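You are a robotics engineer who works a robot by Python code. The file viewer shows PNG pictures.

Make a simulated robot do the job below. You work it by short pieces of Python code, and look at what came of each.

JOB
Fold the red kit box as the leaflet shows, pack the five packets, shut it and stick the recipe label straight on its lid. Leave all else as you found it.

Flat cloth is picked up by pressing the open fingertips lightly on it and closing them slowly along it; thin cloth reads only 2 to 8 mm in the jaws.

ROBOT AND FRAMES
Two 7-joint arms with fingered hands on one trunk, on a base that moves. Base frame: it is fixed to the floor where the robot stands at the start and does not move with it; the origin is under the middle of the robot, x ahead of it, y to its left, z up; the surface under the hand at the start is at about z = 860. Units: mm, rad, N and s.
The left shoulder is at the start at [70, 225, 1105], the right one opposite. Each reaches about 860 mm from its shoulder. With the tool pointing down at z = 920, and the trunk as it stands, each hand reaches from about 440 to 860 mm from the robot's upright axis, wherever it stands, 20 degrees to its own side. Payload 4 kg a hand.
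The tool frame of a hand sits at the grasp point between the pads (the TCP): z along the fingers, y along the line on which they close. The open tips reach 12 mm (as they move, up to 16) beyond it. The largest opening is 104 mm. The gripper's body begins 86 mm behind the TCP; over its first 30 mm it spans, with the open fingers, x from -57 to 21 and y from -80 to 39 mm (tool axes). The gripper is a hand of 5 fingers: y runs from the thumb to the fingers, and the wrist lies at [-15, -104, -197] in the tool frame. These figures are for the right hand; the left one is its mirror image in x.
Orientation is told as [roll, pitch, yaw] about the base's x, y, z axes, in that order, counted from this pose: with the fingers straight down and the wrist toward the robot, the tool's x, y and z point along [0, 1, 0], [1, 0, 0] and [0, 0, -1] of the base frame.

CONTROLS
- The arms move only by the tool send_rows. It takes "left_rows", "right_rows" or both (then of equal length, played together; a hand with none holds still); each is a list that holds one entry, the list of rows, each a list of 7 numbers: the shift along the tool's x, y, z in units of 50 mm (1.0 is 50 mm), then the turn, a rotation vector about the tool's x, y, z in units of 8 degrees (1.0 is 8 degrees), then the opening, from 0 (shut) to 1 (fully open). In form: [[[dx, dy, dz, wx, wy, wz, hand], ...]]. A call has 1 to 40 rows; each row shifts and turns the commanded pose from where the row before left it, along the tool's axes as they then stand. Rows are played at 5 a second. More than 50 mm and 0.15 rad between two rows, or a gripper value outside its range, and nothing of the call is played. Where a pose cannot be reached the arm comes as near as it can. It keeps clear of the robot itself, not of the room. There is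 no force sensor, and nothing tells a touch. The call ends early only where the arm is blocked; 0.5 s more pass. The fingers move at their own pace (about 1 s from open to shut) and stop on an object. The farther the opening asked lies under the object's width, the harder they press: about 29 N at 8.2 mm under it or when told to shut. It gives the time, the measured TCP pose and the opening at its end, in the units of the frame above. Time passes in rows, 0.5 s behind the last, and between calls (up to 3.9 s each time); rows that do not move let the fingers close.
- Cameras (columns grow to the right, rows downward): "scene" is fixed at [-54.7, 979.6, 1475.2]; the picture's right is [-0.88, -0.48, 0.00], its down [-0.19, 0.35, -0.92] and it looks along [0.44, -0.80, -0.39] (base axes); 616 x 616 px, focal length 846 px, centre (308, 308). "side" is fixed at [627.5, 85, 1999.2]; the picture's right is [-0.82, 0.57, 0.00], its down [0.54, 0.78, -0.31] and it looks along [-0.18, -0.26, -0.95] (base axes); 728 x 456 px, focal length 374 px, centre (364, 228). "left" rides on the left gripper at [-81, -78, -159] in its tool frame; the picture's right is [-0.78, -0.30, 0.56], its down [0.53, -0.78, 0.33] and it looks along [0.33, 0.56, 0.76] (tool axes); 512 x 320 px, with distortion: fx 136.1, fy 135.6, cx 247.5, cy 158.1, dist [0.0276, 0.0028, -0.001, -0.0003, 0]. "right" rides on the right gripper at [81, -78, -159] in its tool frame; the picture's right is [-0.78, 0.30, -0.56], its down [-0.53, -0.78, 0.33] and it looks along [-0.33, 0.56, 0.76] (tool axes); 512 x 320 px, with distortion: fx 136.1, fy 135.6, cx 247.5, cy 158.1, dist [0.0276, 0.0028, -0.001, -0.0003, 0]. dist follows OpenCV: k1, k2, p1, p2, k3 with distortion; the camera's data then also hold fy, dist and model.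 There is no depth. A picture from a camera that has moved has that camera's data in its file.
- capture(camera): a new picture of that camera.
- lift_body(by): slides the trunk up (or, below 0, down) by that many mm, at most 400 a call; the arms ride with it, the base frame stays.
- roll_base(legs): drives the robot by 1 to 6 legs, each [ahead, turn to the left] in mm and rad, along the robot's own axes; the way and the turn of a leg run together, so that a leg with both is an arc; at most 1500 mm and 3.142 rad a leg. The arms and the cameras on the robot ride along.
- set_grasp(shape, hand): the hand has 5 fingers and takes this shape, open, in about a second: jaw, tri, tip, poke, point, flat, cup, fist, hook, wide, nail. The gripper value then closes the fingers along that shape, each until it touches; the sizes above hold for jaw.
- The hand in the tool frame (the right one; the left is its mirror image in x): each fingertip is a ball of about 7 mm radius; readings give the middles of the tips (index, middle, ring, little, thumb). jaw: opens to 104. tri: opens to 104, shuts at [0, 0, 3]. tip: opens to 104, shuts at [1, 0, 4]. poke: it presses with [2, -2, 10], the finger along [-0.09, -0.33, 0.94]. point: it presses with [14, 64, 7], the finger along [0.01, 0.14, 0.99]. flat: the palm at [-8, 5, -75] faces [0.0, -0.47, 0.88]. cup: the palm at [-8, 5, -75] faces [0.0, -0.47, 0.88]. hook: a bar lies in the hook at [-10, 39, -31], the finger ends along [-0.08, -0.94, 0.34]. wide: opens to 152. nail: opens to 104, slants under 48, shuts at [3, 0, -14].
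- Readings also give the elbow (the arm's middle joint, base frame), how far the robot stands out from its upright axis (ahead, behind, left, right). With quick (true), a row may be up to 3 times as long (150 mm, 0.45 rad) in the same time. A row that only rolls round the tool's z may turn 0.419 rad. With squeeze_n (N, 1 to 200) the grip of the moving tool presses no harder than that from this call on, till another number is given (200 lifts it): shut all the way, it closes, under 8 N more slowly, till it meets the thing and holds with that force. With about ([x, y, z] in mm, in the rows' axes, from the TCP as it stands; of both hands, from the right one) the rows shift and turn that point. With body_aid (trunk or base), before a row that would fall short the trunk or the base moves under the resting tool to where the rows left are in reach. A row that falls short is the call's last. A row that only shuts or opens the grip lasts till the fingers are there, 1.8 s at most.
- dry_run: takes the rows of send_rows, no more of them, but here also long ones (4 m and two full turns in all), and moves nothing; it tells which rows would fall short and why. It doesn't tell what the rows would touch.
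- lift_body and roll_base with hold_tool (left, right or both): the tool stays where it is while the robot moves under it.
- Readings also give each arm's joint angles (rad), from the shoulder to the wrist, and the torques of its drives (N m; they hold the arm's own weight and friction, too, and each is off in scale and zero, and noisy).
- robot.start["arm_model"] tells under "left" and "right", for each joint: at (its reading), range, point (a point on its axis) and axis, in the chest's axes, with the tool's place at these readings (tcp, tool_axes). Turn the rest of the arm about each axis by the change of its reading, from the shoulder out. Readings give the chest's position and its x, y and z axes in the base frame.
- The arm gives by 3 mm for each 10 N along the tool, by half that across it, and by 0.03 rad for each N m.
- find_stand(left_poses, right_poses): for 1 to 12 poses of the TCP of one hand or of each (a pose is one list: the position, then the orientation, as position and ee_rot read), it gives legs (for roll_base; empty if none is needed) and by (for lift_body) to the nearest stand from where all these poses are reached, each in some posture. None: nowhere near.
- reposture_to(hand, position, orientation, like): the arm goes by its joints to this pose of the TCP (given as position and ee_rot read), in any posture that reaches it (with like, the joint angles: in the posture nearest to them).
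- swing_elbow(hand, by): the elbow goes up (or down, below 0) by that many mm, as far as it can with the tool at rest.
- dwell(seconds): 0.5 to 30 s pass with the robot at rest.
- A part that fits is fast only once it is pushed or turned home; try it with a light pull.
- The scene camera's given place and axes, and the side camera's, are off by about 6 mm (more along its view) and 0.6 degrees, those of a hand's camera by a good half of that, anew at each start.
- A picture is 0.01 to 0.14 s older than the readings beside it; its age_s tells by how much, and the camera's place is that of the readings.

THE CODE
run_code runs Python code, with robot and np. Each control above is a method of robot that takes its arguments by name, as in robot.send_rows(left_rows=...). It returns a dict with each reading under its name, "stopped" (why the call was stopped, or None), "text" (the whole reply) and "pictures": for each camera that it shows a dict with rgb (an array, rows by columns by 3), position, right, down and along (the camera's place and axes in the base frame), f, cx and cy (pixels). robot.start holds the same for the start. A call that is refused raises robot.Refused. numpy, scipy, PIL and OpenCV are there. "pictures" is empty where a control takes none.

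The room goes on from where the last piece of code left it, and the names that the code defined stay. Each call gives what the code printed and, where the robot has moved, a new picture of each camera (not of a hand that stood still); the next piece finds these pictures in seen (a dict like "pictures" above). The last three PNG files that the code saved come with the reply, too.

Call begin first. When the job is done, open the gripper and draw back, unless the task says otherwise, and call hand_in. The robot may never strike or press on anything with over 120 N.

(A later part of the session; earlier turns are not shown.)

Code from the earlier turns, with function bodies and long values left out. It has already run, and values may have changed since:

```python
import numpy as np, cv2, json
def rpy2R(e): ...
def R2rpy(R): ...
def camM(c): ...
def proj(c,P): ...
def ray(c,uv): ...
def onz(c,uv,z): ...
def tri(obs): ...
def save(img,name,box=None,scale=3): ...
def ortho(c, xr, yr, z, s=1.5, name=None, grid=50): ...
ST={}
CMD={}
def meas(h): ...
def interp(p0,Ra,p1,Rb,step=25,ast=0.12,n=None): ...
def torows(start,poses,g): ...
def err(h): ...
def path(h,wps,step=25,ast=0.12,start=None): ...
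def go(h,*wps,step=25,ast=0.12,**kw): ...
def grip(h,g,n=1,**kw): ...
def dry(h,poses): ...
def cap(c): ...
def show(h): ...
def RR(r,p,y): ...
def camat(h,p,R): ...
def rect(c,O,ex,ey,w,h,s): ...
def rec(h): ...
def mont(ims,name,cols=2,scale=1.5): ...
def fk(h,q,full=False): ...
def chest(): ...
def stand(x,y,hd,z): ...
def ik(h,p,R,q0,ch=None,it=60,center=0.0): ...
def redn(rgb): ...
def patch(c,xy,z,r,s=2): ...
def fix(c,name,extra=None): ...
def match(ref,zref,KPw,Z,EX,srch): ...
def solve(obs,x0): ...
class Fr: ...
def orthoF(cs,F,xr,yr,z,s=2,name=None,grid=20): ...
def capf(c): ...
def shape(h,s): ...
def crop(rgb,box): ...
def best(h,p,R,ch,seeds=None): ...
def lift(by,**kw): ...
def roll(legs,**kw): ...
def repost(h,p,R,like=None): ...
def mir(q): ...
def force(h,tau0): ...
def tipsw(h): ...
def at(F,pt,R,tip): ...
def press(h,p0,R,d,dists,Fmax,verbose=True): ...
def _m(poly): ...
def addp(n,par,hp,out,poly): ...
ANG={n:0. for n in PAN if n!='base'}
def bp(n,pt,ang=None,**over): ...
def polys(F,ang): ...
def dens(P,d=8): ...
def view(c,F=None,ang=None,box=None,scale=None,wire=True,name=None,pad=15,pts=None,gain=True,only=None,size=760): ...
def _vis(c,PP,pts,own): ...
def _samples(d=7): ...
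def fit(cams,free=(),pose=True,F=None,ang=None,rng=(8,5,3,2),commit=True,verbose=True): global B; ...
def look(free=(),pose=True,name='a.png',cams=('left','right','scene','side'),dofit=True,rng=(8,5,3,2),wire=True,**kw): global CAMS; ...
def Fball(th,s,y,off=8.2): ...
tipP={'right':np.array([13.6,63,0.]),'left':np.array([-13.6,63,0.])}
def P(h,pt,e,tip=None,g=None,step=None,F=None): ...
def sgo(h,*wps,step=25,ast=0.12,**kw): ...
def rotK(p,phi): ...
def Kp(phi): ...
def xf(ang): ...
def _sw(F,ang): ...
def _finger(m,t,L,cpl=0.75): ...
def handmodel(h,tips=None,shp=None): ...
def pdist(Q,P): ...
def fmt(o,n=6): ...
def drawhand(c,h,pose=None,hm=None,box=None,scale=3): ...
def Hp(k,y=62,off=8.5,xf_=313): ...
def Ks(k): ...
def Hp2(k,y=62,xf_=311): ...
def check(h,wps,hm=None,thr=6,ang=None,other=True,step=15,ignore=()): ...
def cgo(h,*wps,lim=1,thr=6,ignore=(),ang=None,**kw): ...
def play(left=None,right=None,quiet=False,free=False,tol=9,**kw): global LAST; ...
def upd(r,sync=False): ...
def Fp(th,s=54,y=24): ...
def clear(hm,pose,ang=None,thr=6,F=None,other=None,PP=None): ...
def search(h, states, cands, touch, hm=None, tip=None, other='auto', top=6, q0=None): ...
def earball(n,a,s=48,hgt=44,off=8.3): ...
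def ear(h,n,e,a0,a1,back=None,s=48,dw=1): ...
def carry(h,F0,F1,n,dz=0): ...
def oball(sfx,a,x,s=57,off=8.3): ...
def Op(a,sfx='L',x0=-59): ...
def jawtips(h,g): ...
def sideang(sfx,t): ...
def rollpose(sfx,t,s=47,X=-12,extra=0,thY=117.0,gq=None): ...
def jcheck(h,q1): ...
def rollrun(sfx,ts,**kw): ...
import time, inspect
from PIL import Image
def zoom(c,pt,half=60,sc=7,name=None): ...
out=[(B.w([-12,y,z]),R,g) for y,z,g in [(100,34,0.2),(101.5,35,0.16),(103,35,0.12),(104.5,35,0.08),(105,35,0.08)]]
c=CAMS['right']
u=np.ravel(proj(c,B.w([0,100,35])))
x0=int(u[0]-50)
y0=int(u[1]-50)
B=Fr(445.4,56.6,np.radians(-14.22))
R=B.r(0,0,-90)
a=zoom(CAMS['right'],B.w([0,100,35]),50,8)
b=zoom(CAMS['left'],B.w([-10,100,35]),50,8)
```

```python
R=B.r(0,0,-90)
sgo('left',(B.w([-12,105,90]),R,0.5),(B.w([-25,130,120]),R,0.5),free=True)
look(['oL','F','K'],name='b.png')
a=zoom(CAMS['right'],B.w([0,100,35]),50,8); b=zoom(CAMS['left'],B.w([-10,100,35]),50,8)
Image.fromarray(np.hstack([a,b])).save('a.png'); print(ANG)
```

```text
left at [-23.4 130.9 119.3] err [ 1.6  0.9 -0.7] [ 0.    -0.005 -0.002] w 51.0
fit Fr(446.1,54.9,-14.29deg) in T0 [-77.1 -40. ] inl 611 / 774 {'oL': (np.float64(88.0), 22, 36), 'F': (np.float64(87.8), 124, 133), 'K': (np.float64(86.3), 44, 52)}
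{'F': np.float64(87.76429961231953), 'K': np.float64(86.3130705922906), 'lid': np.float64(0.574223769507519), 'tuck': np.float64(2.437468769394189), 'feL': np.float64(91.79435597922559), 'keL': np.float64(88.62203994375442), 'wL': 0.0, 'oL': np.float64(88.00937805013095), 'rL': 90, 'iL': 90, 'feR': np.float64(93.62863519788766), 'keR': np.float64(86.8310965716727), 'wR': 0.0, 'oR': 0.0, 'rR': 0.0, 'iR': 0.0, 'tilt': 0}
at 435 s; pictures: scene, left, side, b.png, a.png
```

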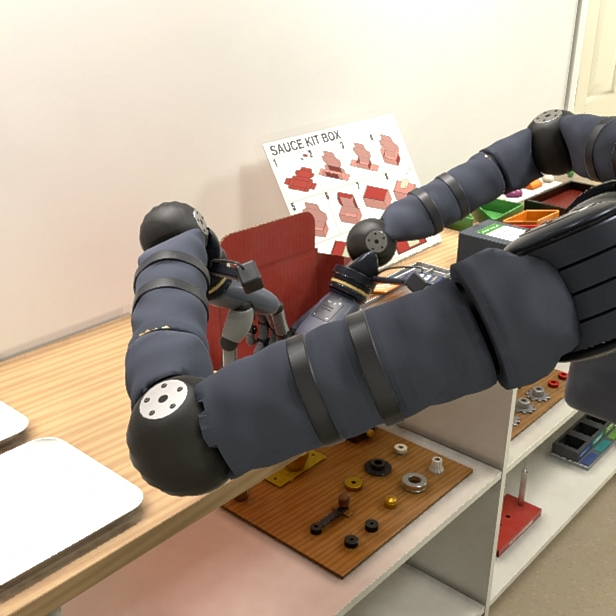

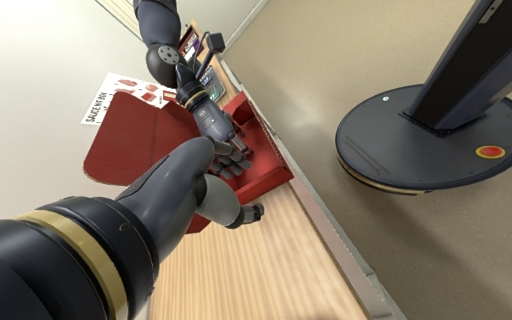

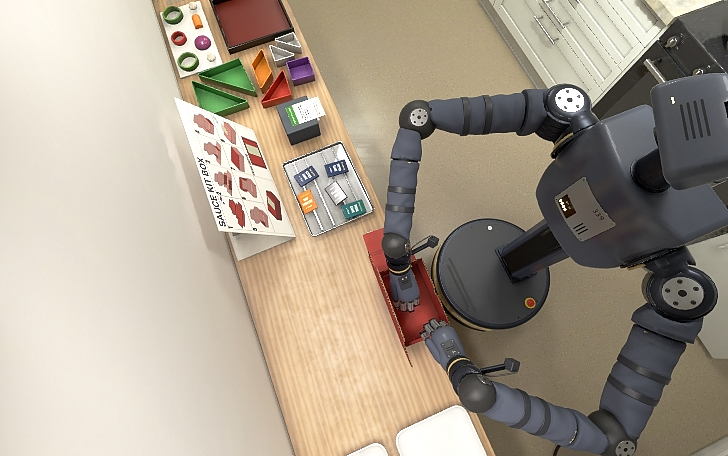

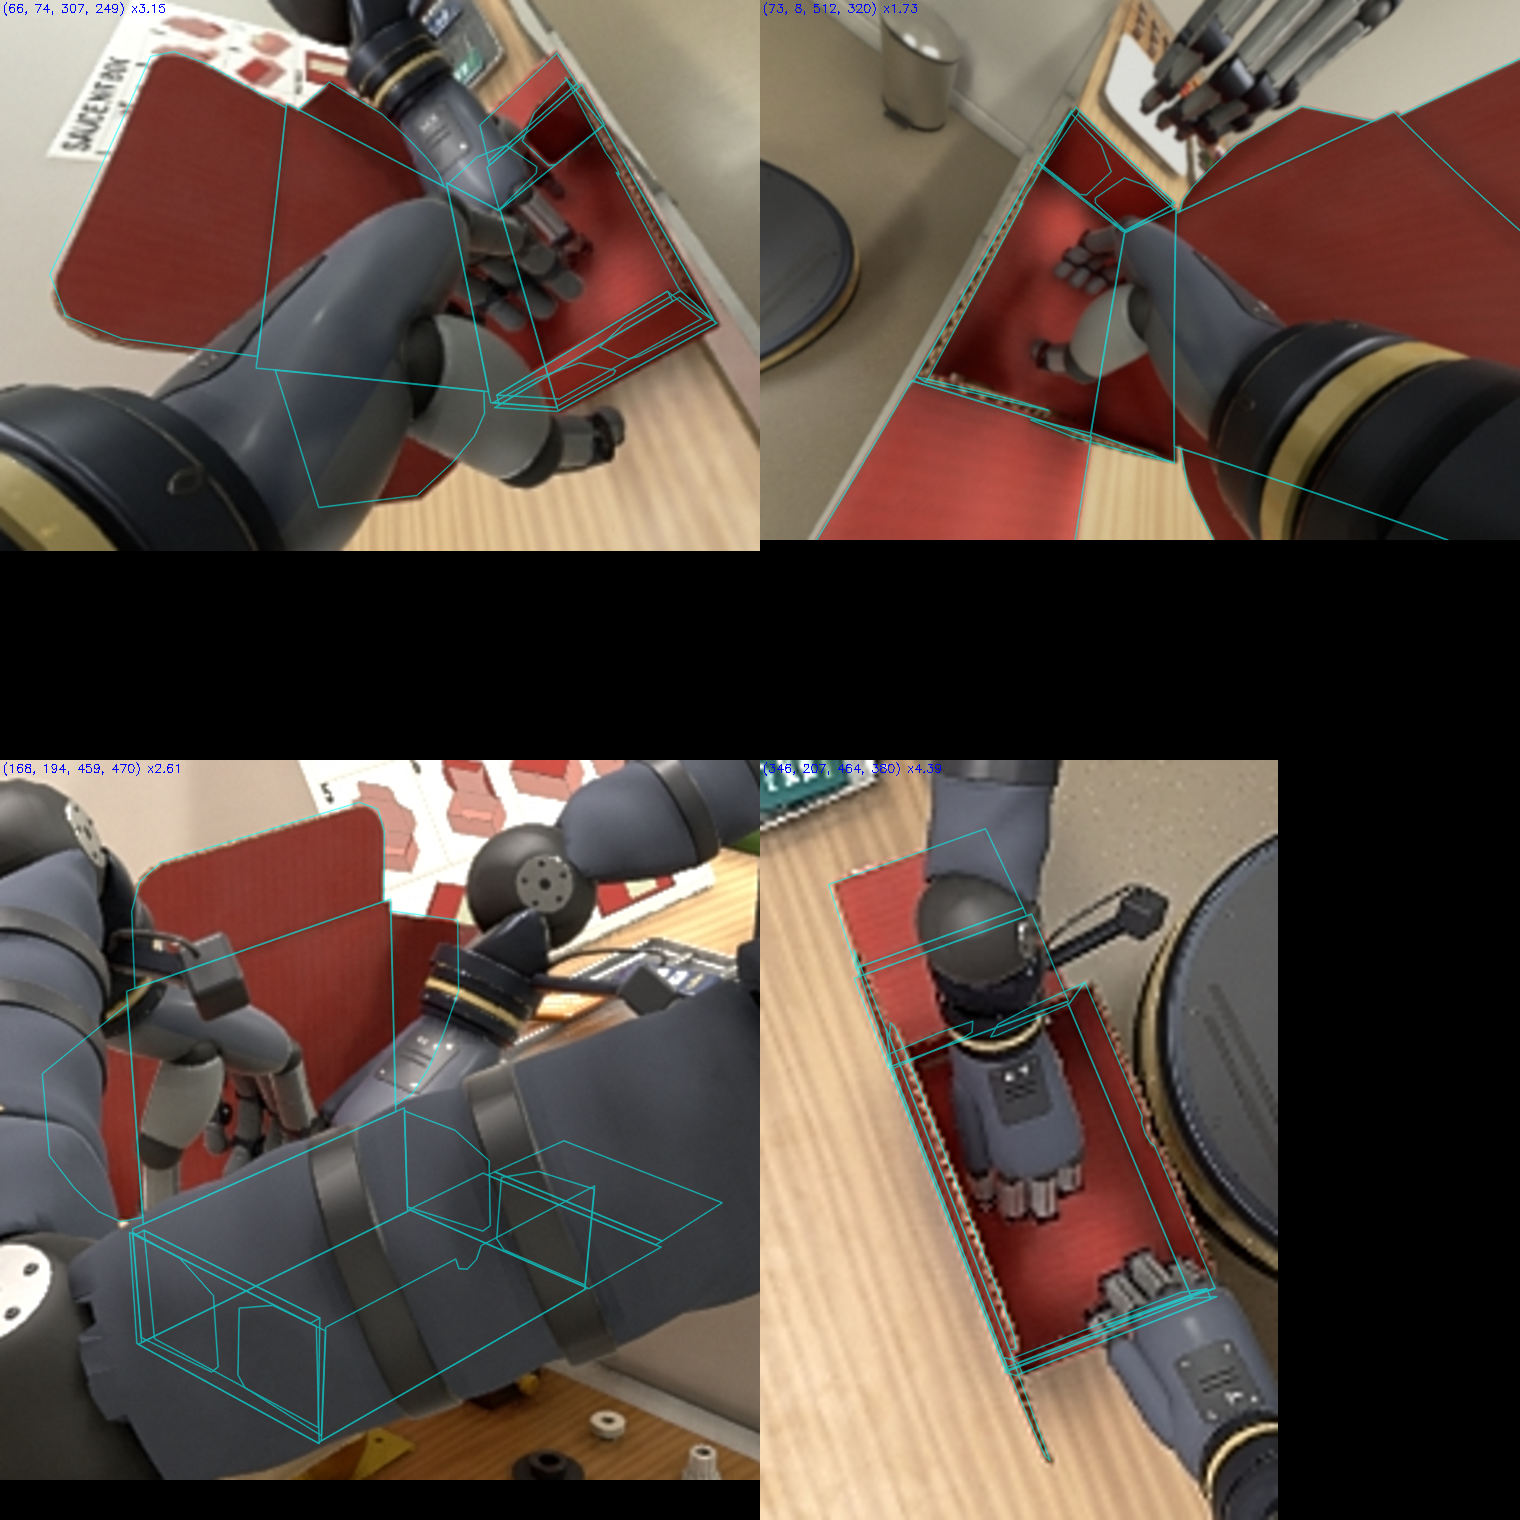

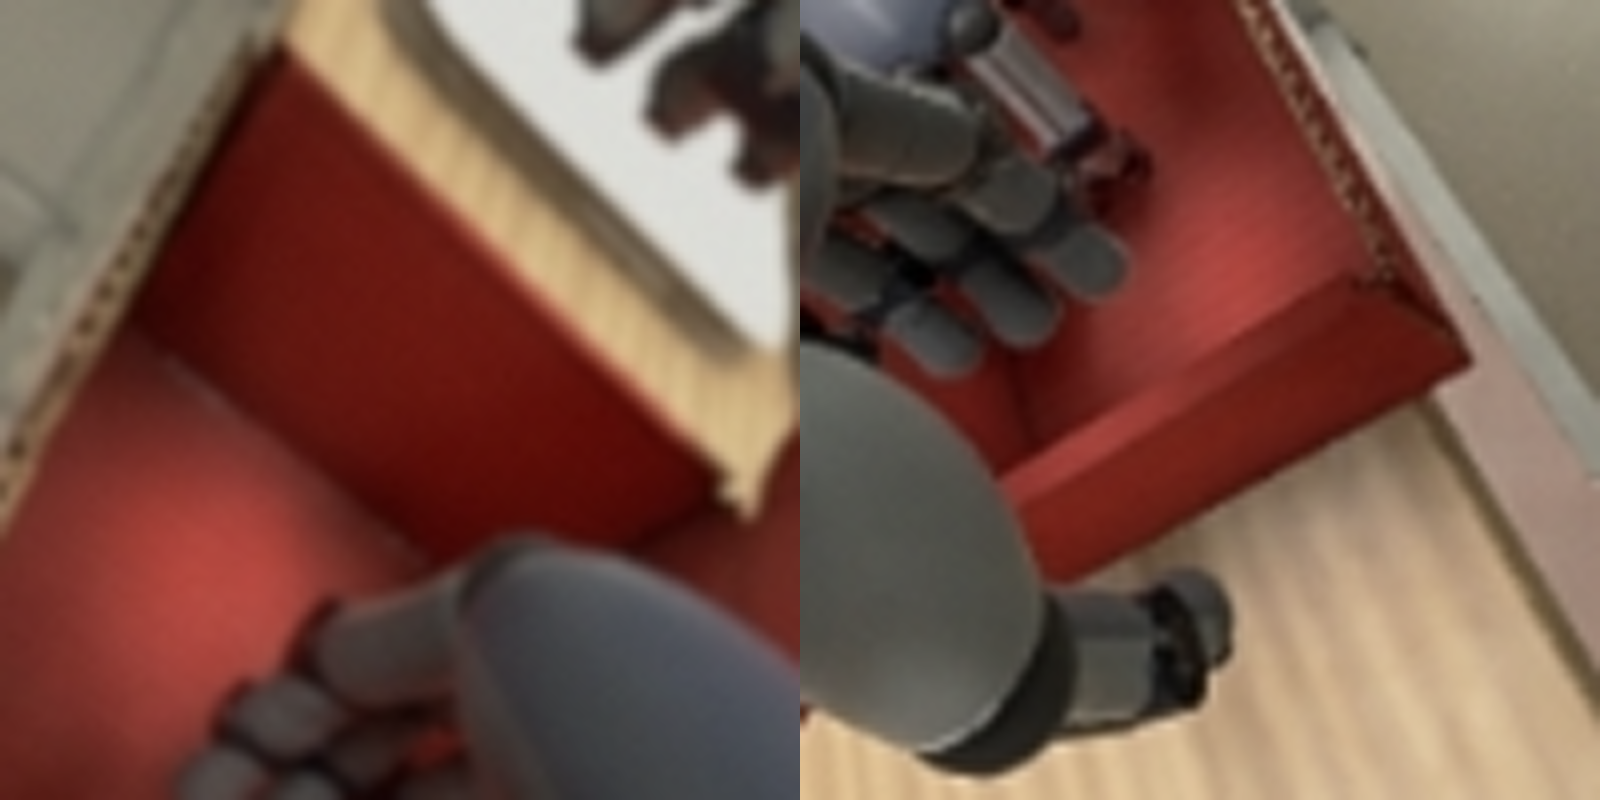

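```python
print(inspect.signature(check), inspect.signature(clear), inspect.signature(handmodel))
R=B.r(0,2,88)
sgo('right',(B.w([-2,-40,20]),R,0.5,6),(B.w([-6,-45,90]),R,0.5),(B.w([-40,-130,130]),R,0.5),free=True)
RL=B.r(0,2,-88)
print(check('left',[(B.w([-8,45,110]),RL,0.5),(B.w([-3,40,18]),RL,0.5)],thr=8))
for a in [-14,0,10,35,60,88]:
    w=Op(a,'R'); print(a,B.b(w[0]).round(0),B.b(w[0]+w[1]@np.array([-15,-104,-197])).round(0))
print(np.round(ST['right_joint angles'],2),np.round(ST['left_joint angles'],2))
look(['feR','keR','oR'],name='b.png')
```

```text
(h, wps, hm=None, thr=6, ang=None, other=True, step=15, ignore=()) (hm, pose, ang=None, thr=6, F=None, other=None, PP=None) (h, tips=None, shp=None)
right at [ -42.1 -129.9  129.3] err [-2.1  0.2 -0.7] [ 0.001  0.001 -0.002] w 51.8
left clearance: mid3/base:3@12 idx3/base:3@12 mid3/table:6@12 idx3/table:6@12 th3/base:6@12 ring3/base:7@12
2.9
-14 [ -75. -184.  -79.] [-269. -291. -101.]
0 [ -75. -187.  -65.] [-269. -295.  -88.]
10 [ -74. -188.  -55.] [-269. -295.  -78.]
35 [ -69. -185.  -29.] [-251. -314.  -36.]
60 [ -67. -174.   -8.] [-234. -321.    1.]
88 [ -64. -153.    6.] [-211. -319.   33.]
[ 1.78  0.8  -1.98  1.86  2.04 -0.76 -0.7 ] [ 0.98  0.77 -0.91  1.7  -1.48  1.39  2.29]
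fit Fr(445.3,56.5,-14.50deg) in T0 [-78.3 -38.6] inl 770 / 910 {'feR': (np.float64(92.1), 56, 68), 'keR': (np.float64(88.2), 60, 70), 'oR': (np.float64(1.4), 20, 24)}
at 438 s; pictures: scene, right, side, b.png
```

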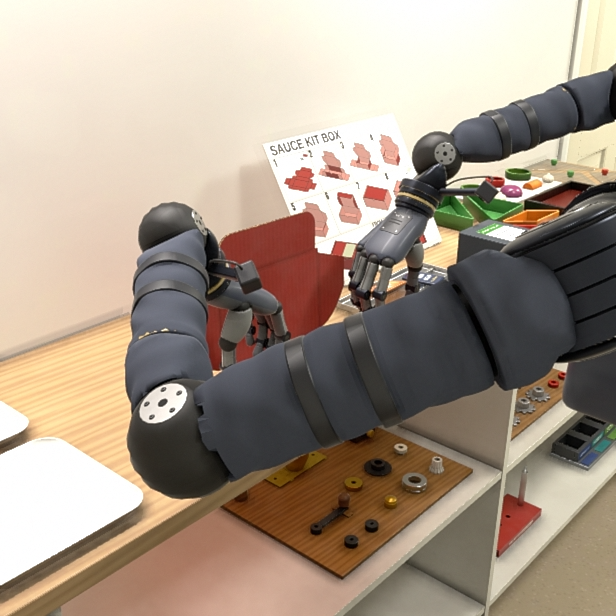

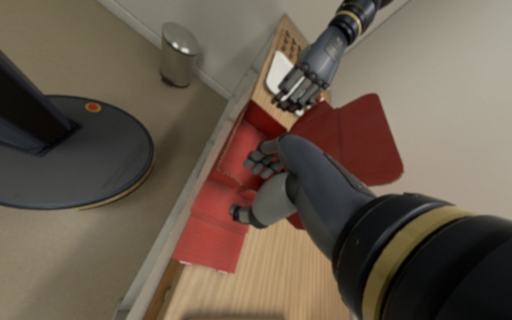

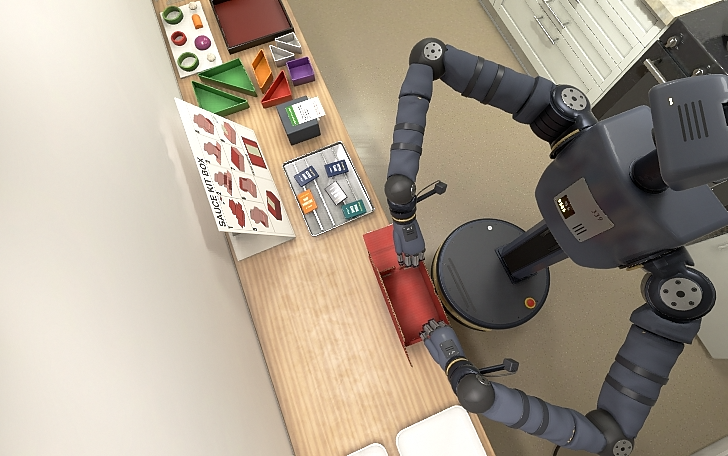

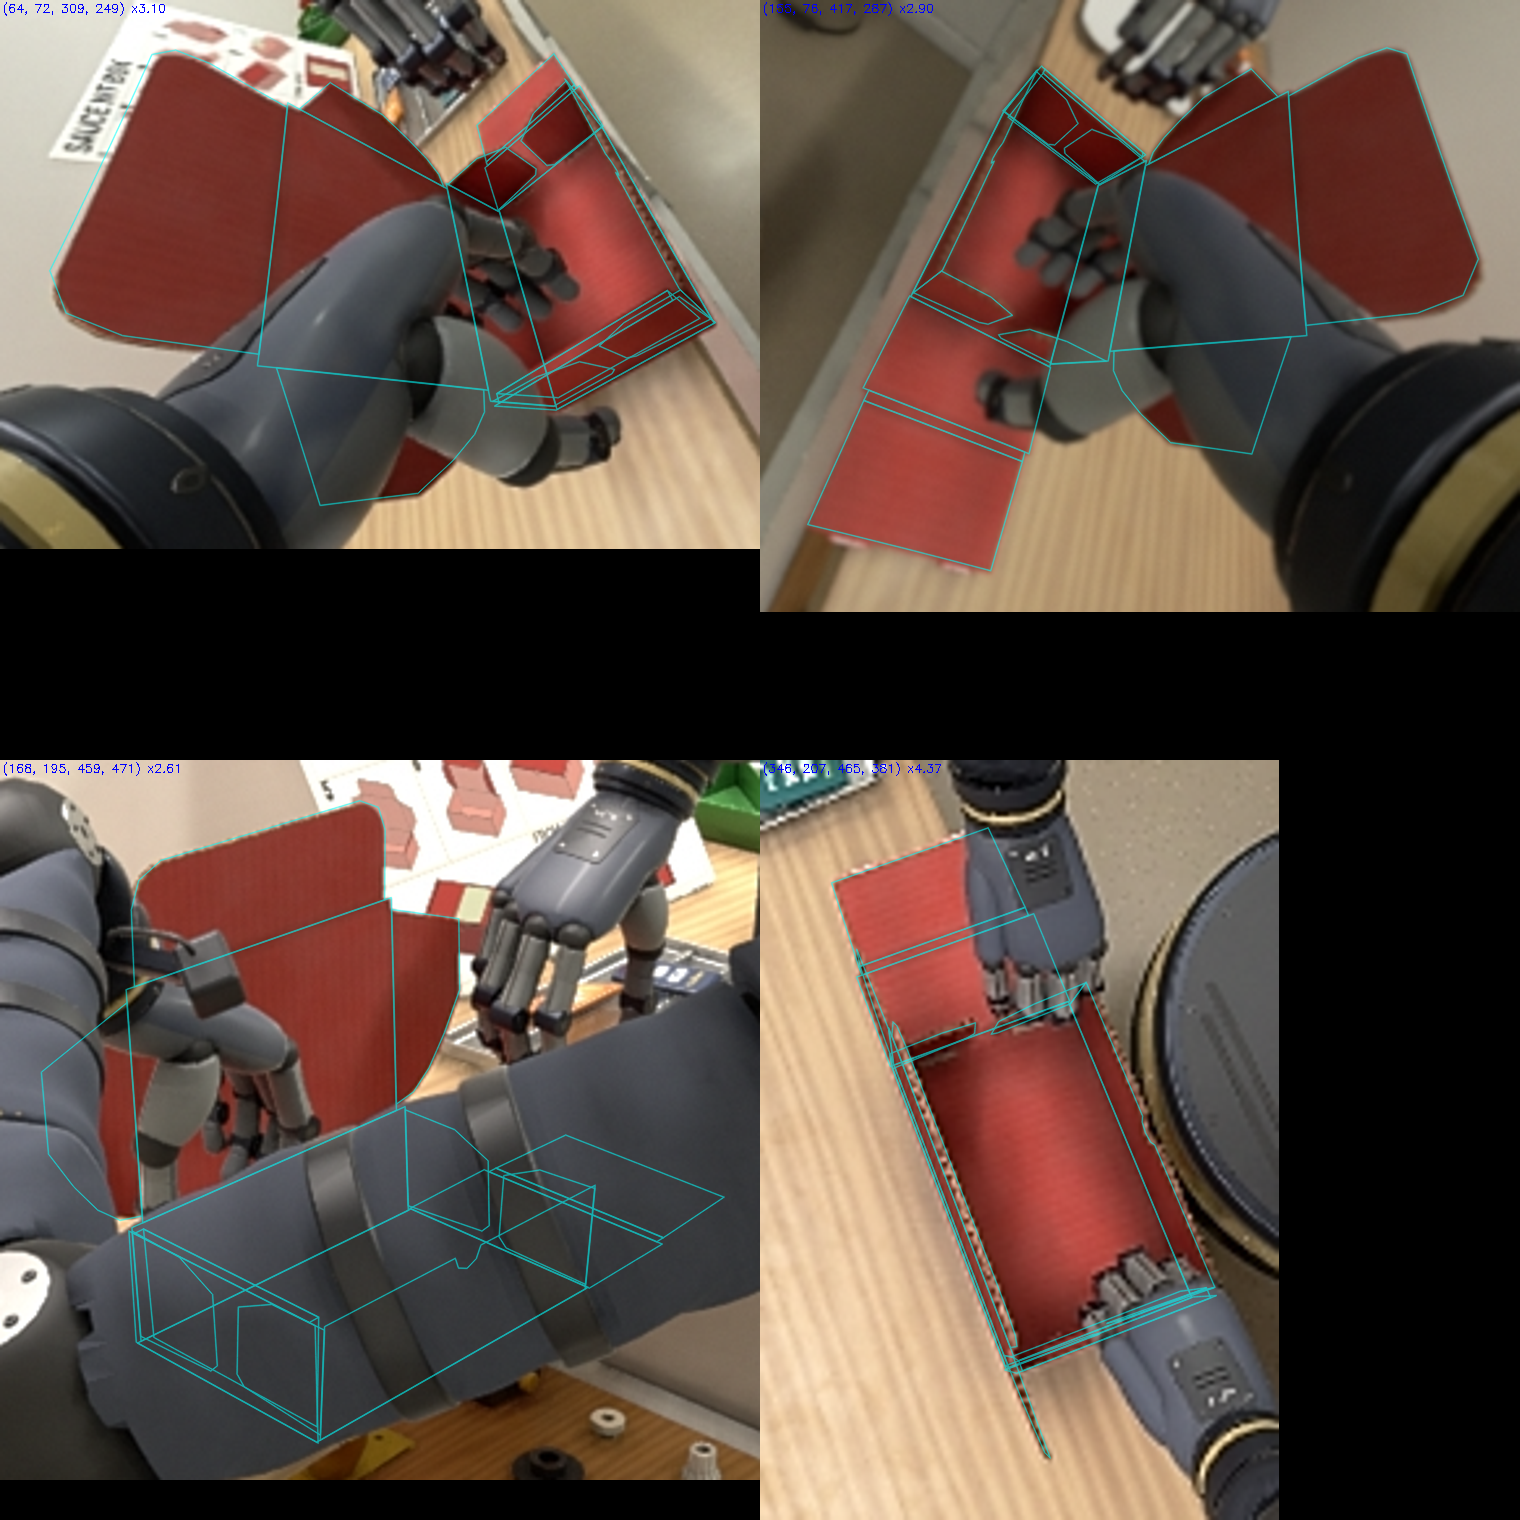

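```python
RL=B.r(0,2,-88)
sgo('left',(B.w([-8,45,110]),RL,0.5),(B.w([-3,40,22]),RL,0.5),free=True)
sgo('left',(B.w([-2,40,4.5]),RL,0.5,4),tol=15)
w0=Op(-14,'R')
wps=[(B.w([-150,-190,110]),B.r(0,-30,55),1.0),(B.w([-150,-195,0]),w0[1],1.0),(w0[0]+B.R@np.array([-50,0,0]),w0[1],1.0),w0]+[Op(a,'R') for a in (0,20,40,60,88)]
ps=path('right',wps,50,0.15); print(len(ps)); print(dry('right',ps))
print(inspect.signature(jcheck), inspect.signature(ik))
```

```text
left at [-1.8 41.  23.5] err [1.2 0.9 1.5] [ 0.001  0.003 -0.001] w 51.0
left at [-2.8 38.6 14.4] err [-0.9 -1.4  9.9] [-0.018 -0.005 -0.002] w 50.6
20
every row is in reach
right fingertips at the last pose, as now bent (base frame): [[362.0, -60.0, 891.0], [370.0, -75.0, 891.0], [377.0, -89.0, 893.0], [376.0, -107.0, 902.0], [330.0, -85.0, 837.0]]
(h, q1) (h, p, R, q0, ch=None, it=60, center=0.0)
at 442 s; pictures: scene, left, side
```

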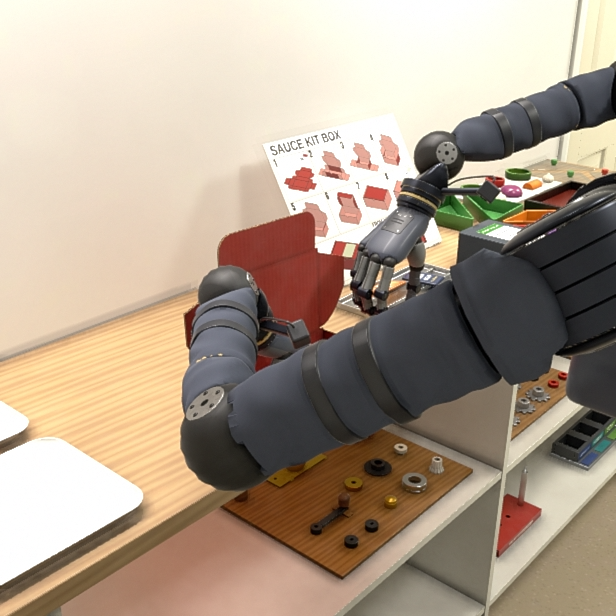

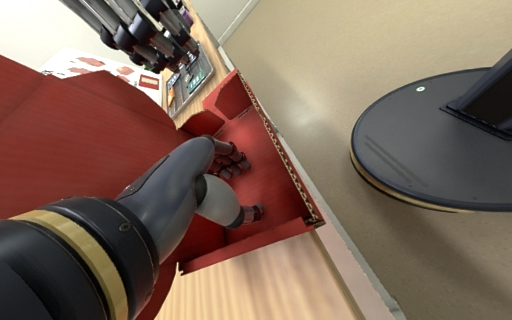

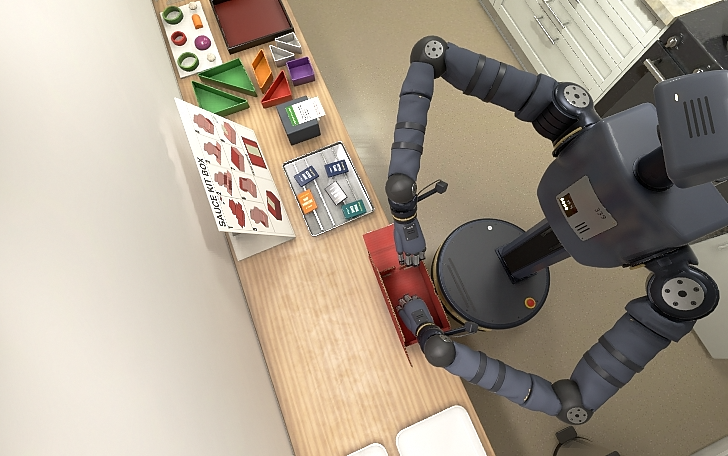

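```python
sgo('right',(B.w([-150,-190,130]),B.r(0,-30,55),0.5),free=True)
shape('right','point')
sgo('right',(B.w([-150,-195,0]),w0[1],1.0),(w0[0]+B.R@np.array([-45,0,0]),w0[1],1.0),free=True)
print(np.round(ST['right_joint angles'],2), B.b(ST['right_elbow']).round(0))
print([B.b(t).round(1) for t in tipsw('right')], B.b(CMD['right'][0]+CMD['right'][1]@tipP['right']).round(1))
print(check('right',[w0],thr=15))
look([],name='b.png')
```

```text
right at [-152.4 -190.4  130.6] err [-2.5 -0.4  0.6] [ 0.003 -0.003  0.001] w 51.8
right at [-119.9 -182.9  -77.3] err [-0.3  0.7  1.6] [-0.005  0.001  0.005] w 0.0
[-0.45 -0.03  0.14  1.47  2.5  -0.97 -2.56] [-564. -262.   78.]
[array([-104.4, -160.3,  -19.7]), array([-165.9, -216. ,  -61.7]), array([-165.3, -231.5,  -61.8]), array([-163.9, -244.8,  -60.4]), array([-138.4, -172.4,  -38.2])] [-104.1 -161.1  -20.2]
right clearance: idx3/oR:8@3 idx2/oR:8@3 idx2/rR:11@3 idx3/rR:11@3 idx2/iR:14@3 idx3/iR:14@3
8.3
fit Fr(445.3,56.4,-14.23deg) in T0 [-78.2 -38.6] inl 665 / 797 {}
at 451 s; pictures: scene, right, side, b.png
```

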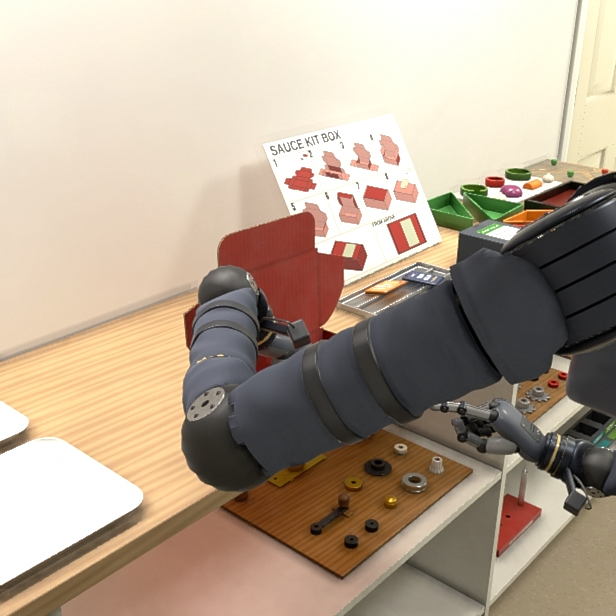

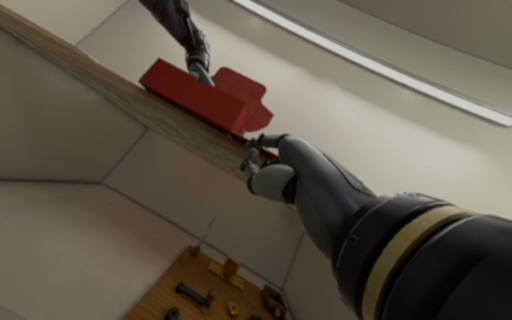

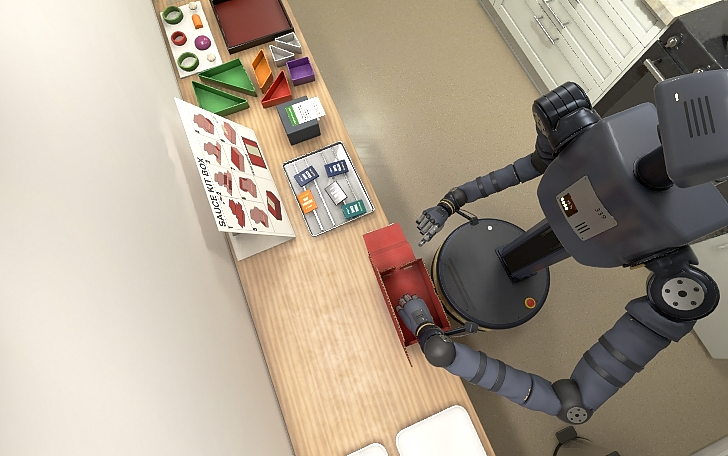

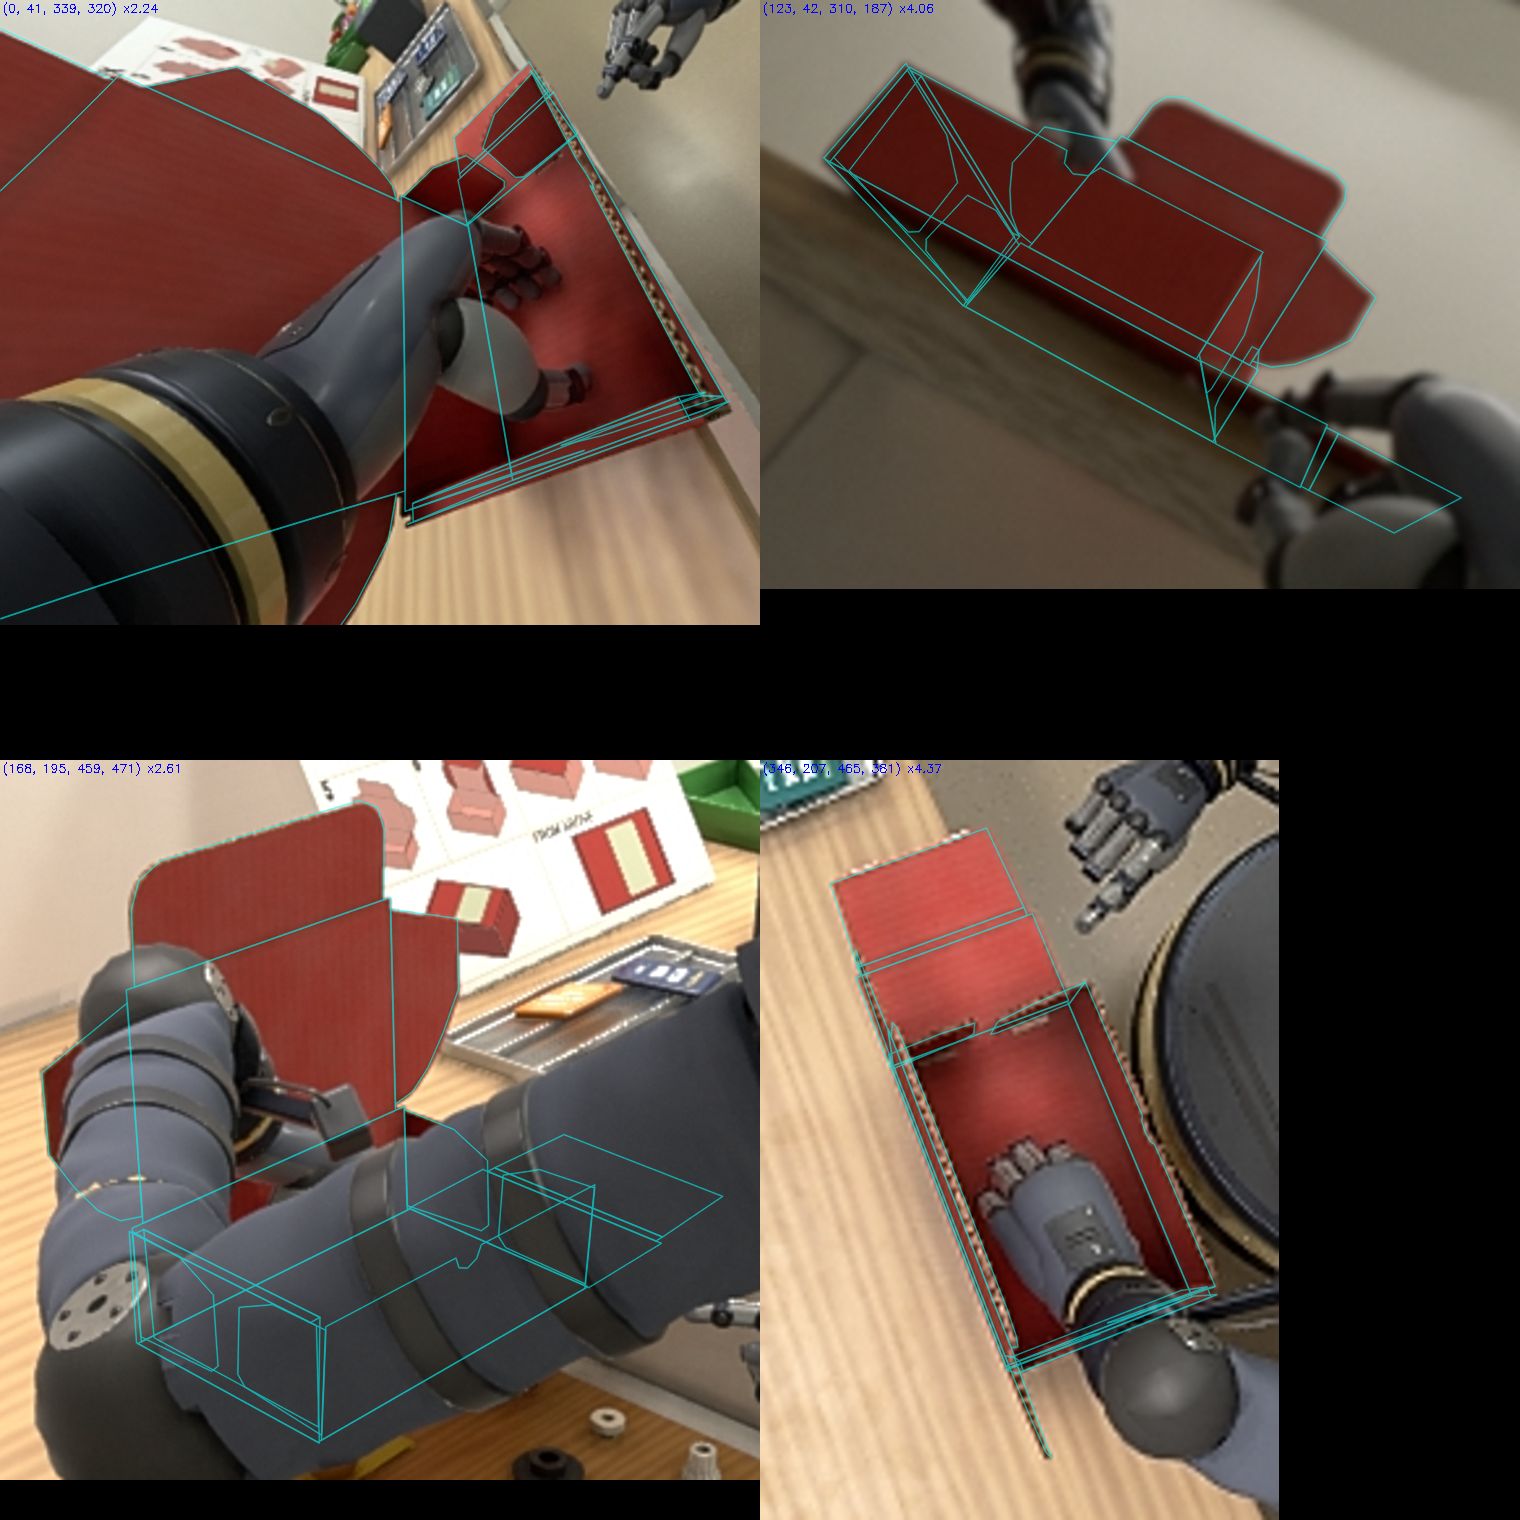

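```python
sgo('right',Op(-14,'R',-56),step=15)
ws=[Op(a,'R',-56) for a in np.arange(-10,45.1,5)]
print(dry('right',ws)[:30]); play(right=ws)
ANG.update(oR=45,rR=0,iR=0)
look(['oR','rR'],name='b.png'); print(np.round(ST['right_joint angles'],2))
```

```text
right at [ -69.  -185.4  -81.1] err [ 2.6 -1.8 -2.2] [-0.005  0.001  0.   ] w 0.0
every row is in reach
right fi
right at [ -67.4 -182.1  -21.6] err [ 0.7 -0.3 -1.6] [-0.    -0.002 -0.003] w 96.2
fit Fr(444.6,56.3,-14.19deg) in T0 [-78.9 -38.9] inl 744 / 901 {'oR': (np.float64(43.4), 58, 76), 'rR': (np.float64(0.7), 6, 6)}
[-0.37  0.19  0.01  1.69  2.39 -0.68 -2.23]
at 455 s; pictures: scene, right, side, b.png
```

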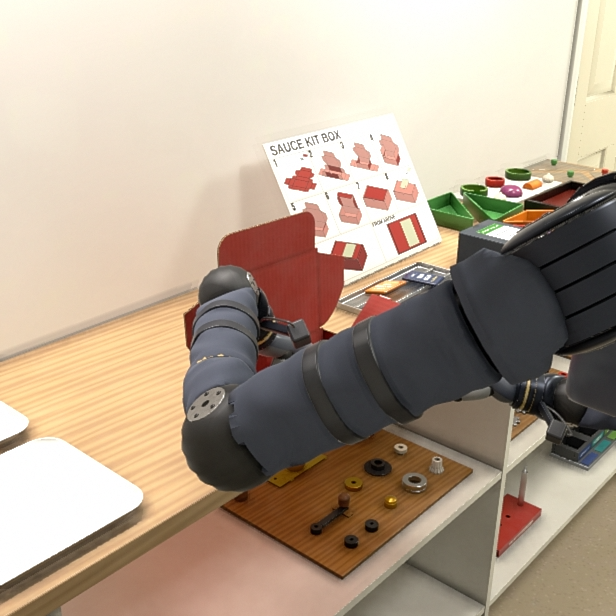

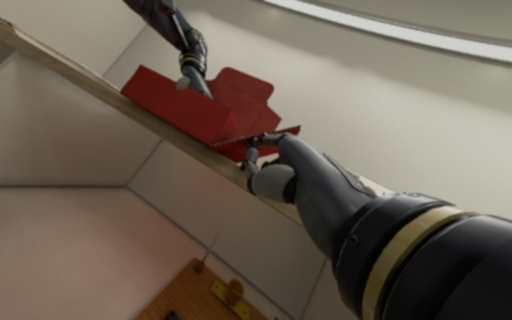

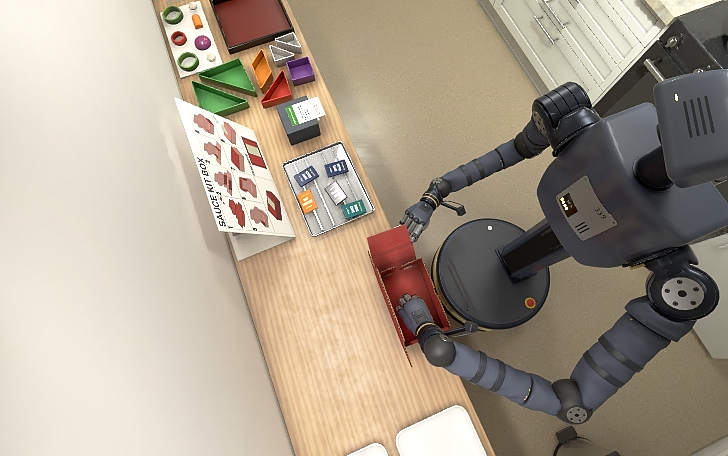

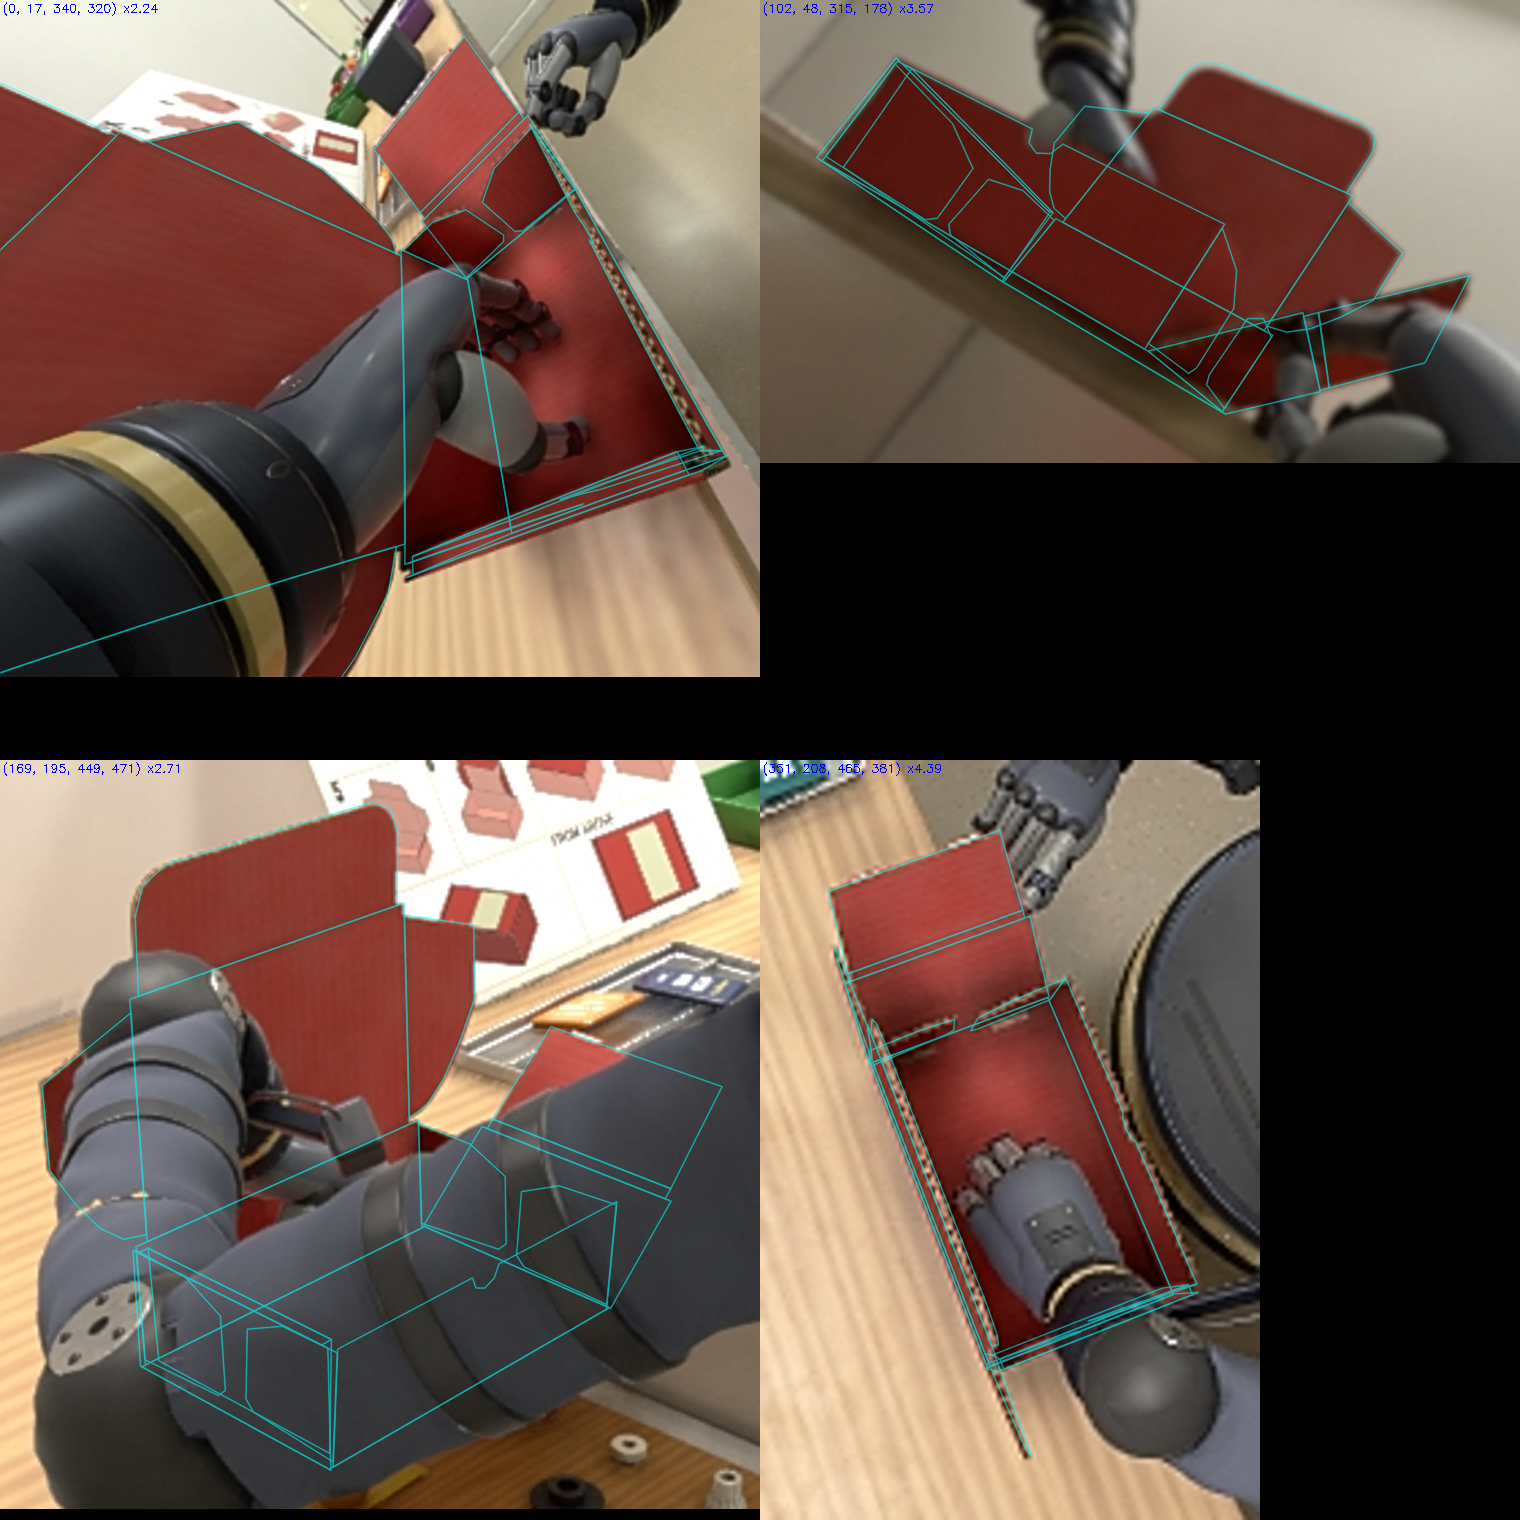

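```python
ws=[Op(a,'R',-56) for a in list(np.arange(50,85.1,5))+[88,88]]
print(dry('right',ws)[:30]); play(right=ws)
ANG.update(oR=87)
look(['oR','rR'],name='a.png')
ws=[Op(a,'R',-56) for a in np.arange(80,39,-8)]
play(right=ws); ANG.update(oR=54)
look(['oR','rR'],name='b.png'); print(np.round(ST['right_joint angles'],2))
```

```text
every row is in reach
right fi
right at [ -62.9 -154.9    5.4] err [ 1.3 -1.8 -0.9] [ 0.007 -0.003  0.006] w 0.0
fit Fr(444.9,57.6,-14.18deg) in T0 [-78.8 -37.5] inl 696 / 846 {'oR': (np.float64(84.6), 52, 62), 'rR': (np.float64(5.5), 6, 6)}
right at [ -67.8 -184.   -25.6] err [ 0.5 -0.2 -1.1] [0.003 0.002 0.004] w 0.0
fit Fr(444.8,57.5,-14.34deg) in T0 [-78.9 -37.7] inl 706 / 897 {'oR': (np.float64(51.7), 49, 70), 'rR': (np.float64(2.9), 5, 5)}
[-0.38  0.18  0.02  1.66  2.42 -0.7  -2.27]
at 459 s; pictures: scene, right, side, a.png, b.png
```

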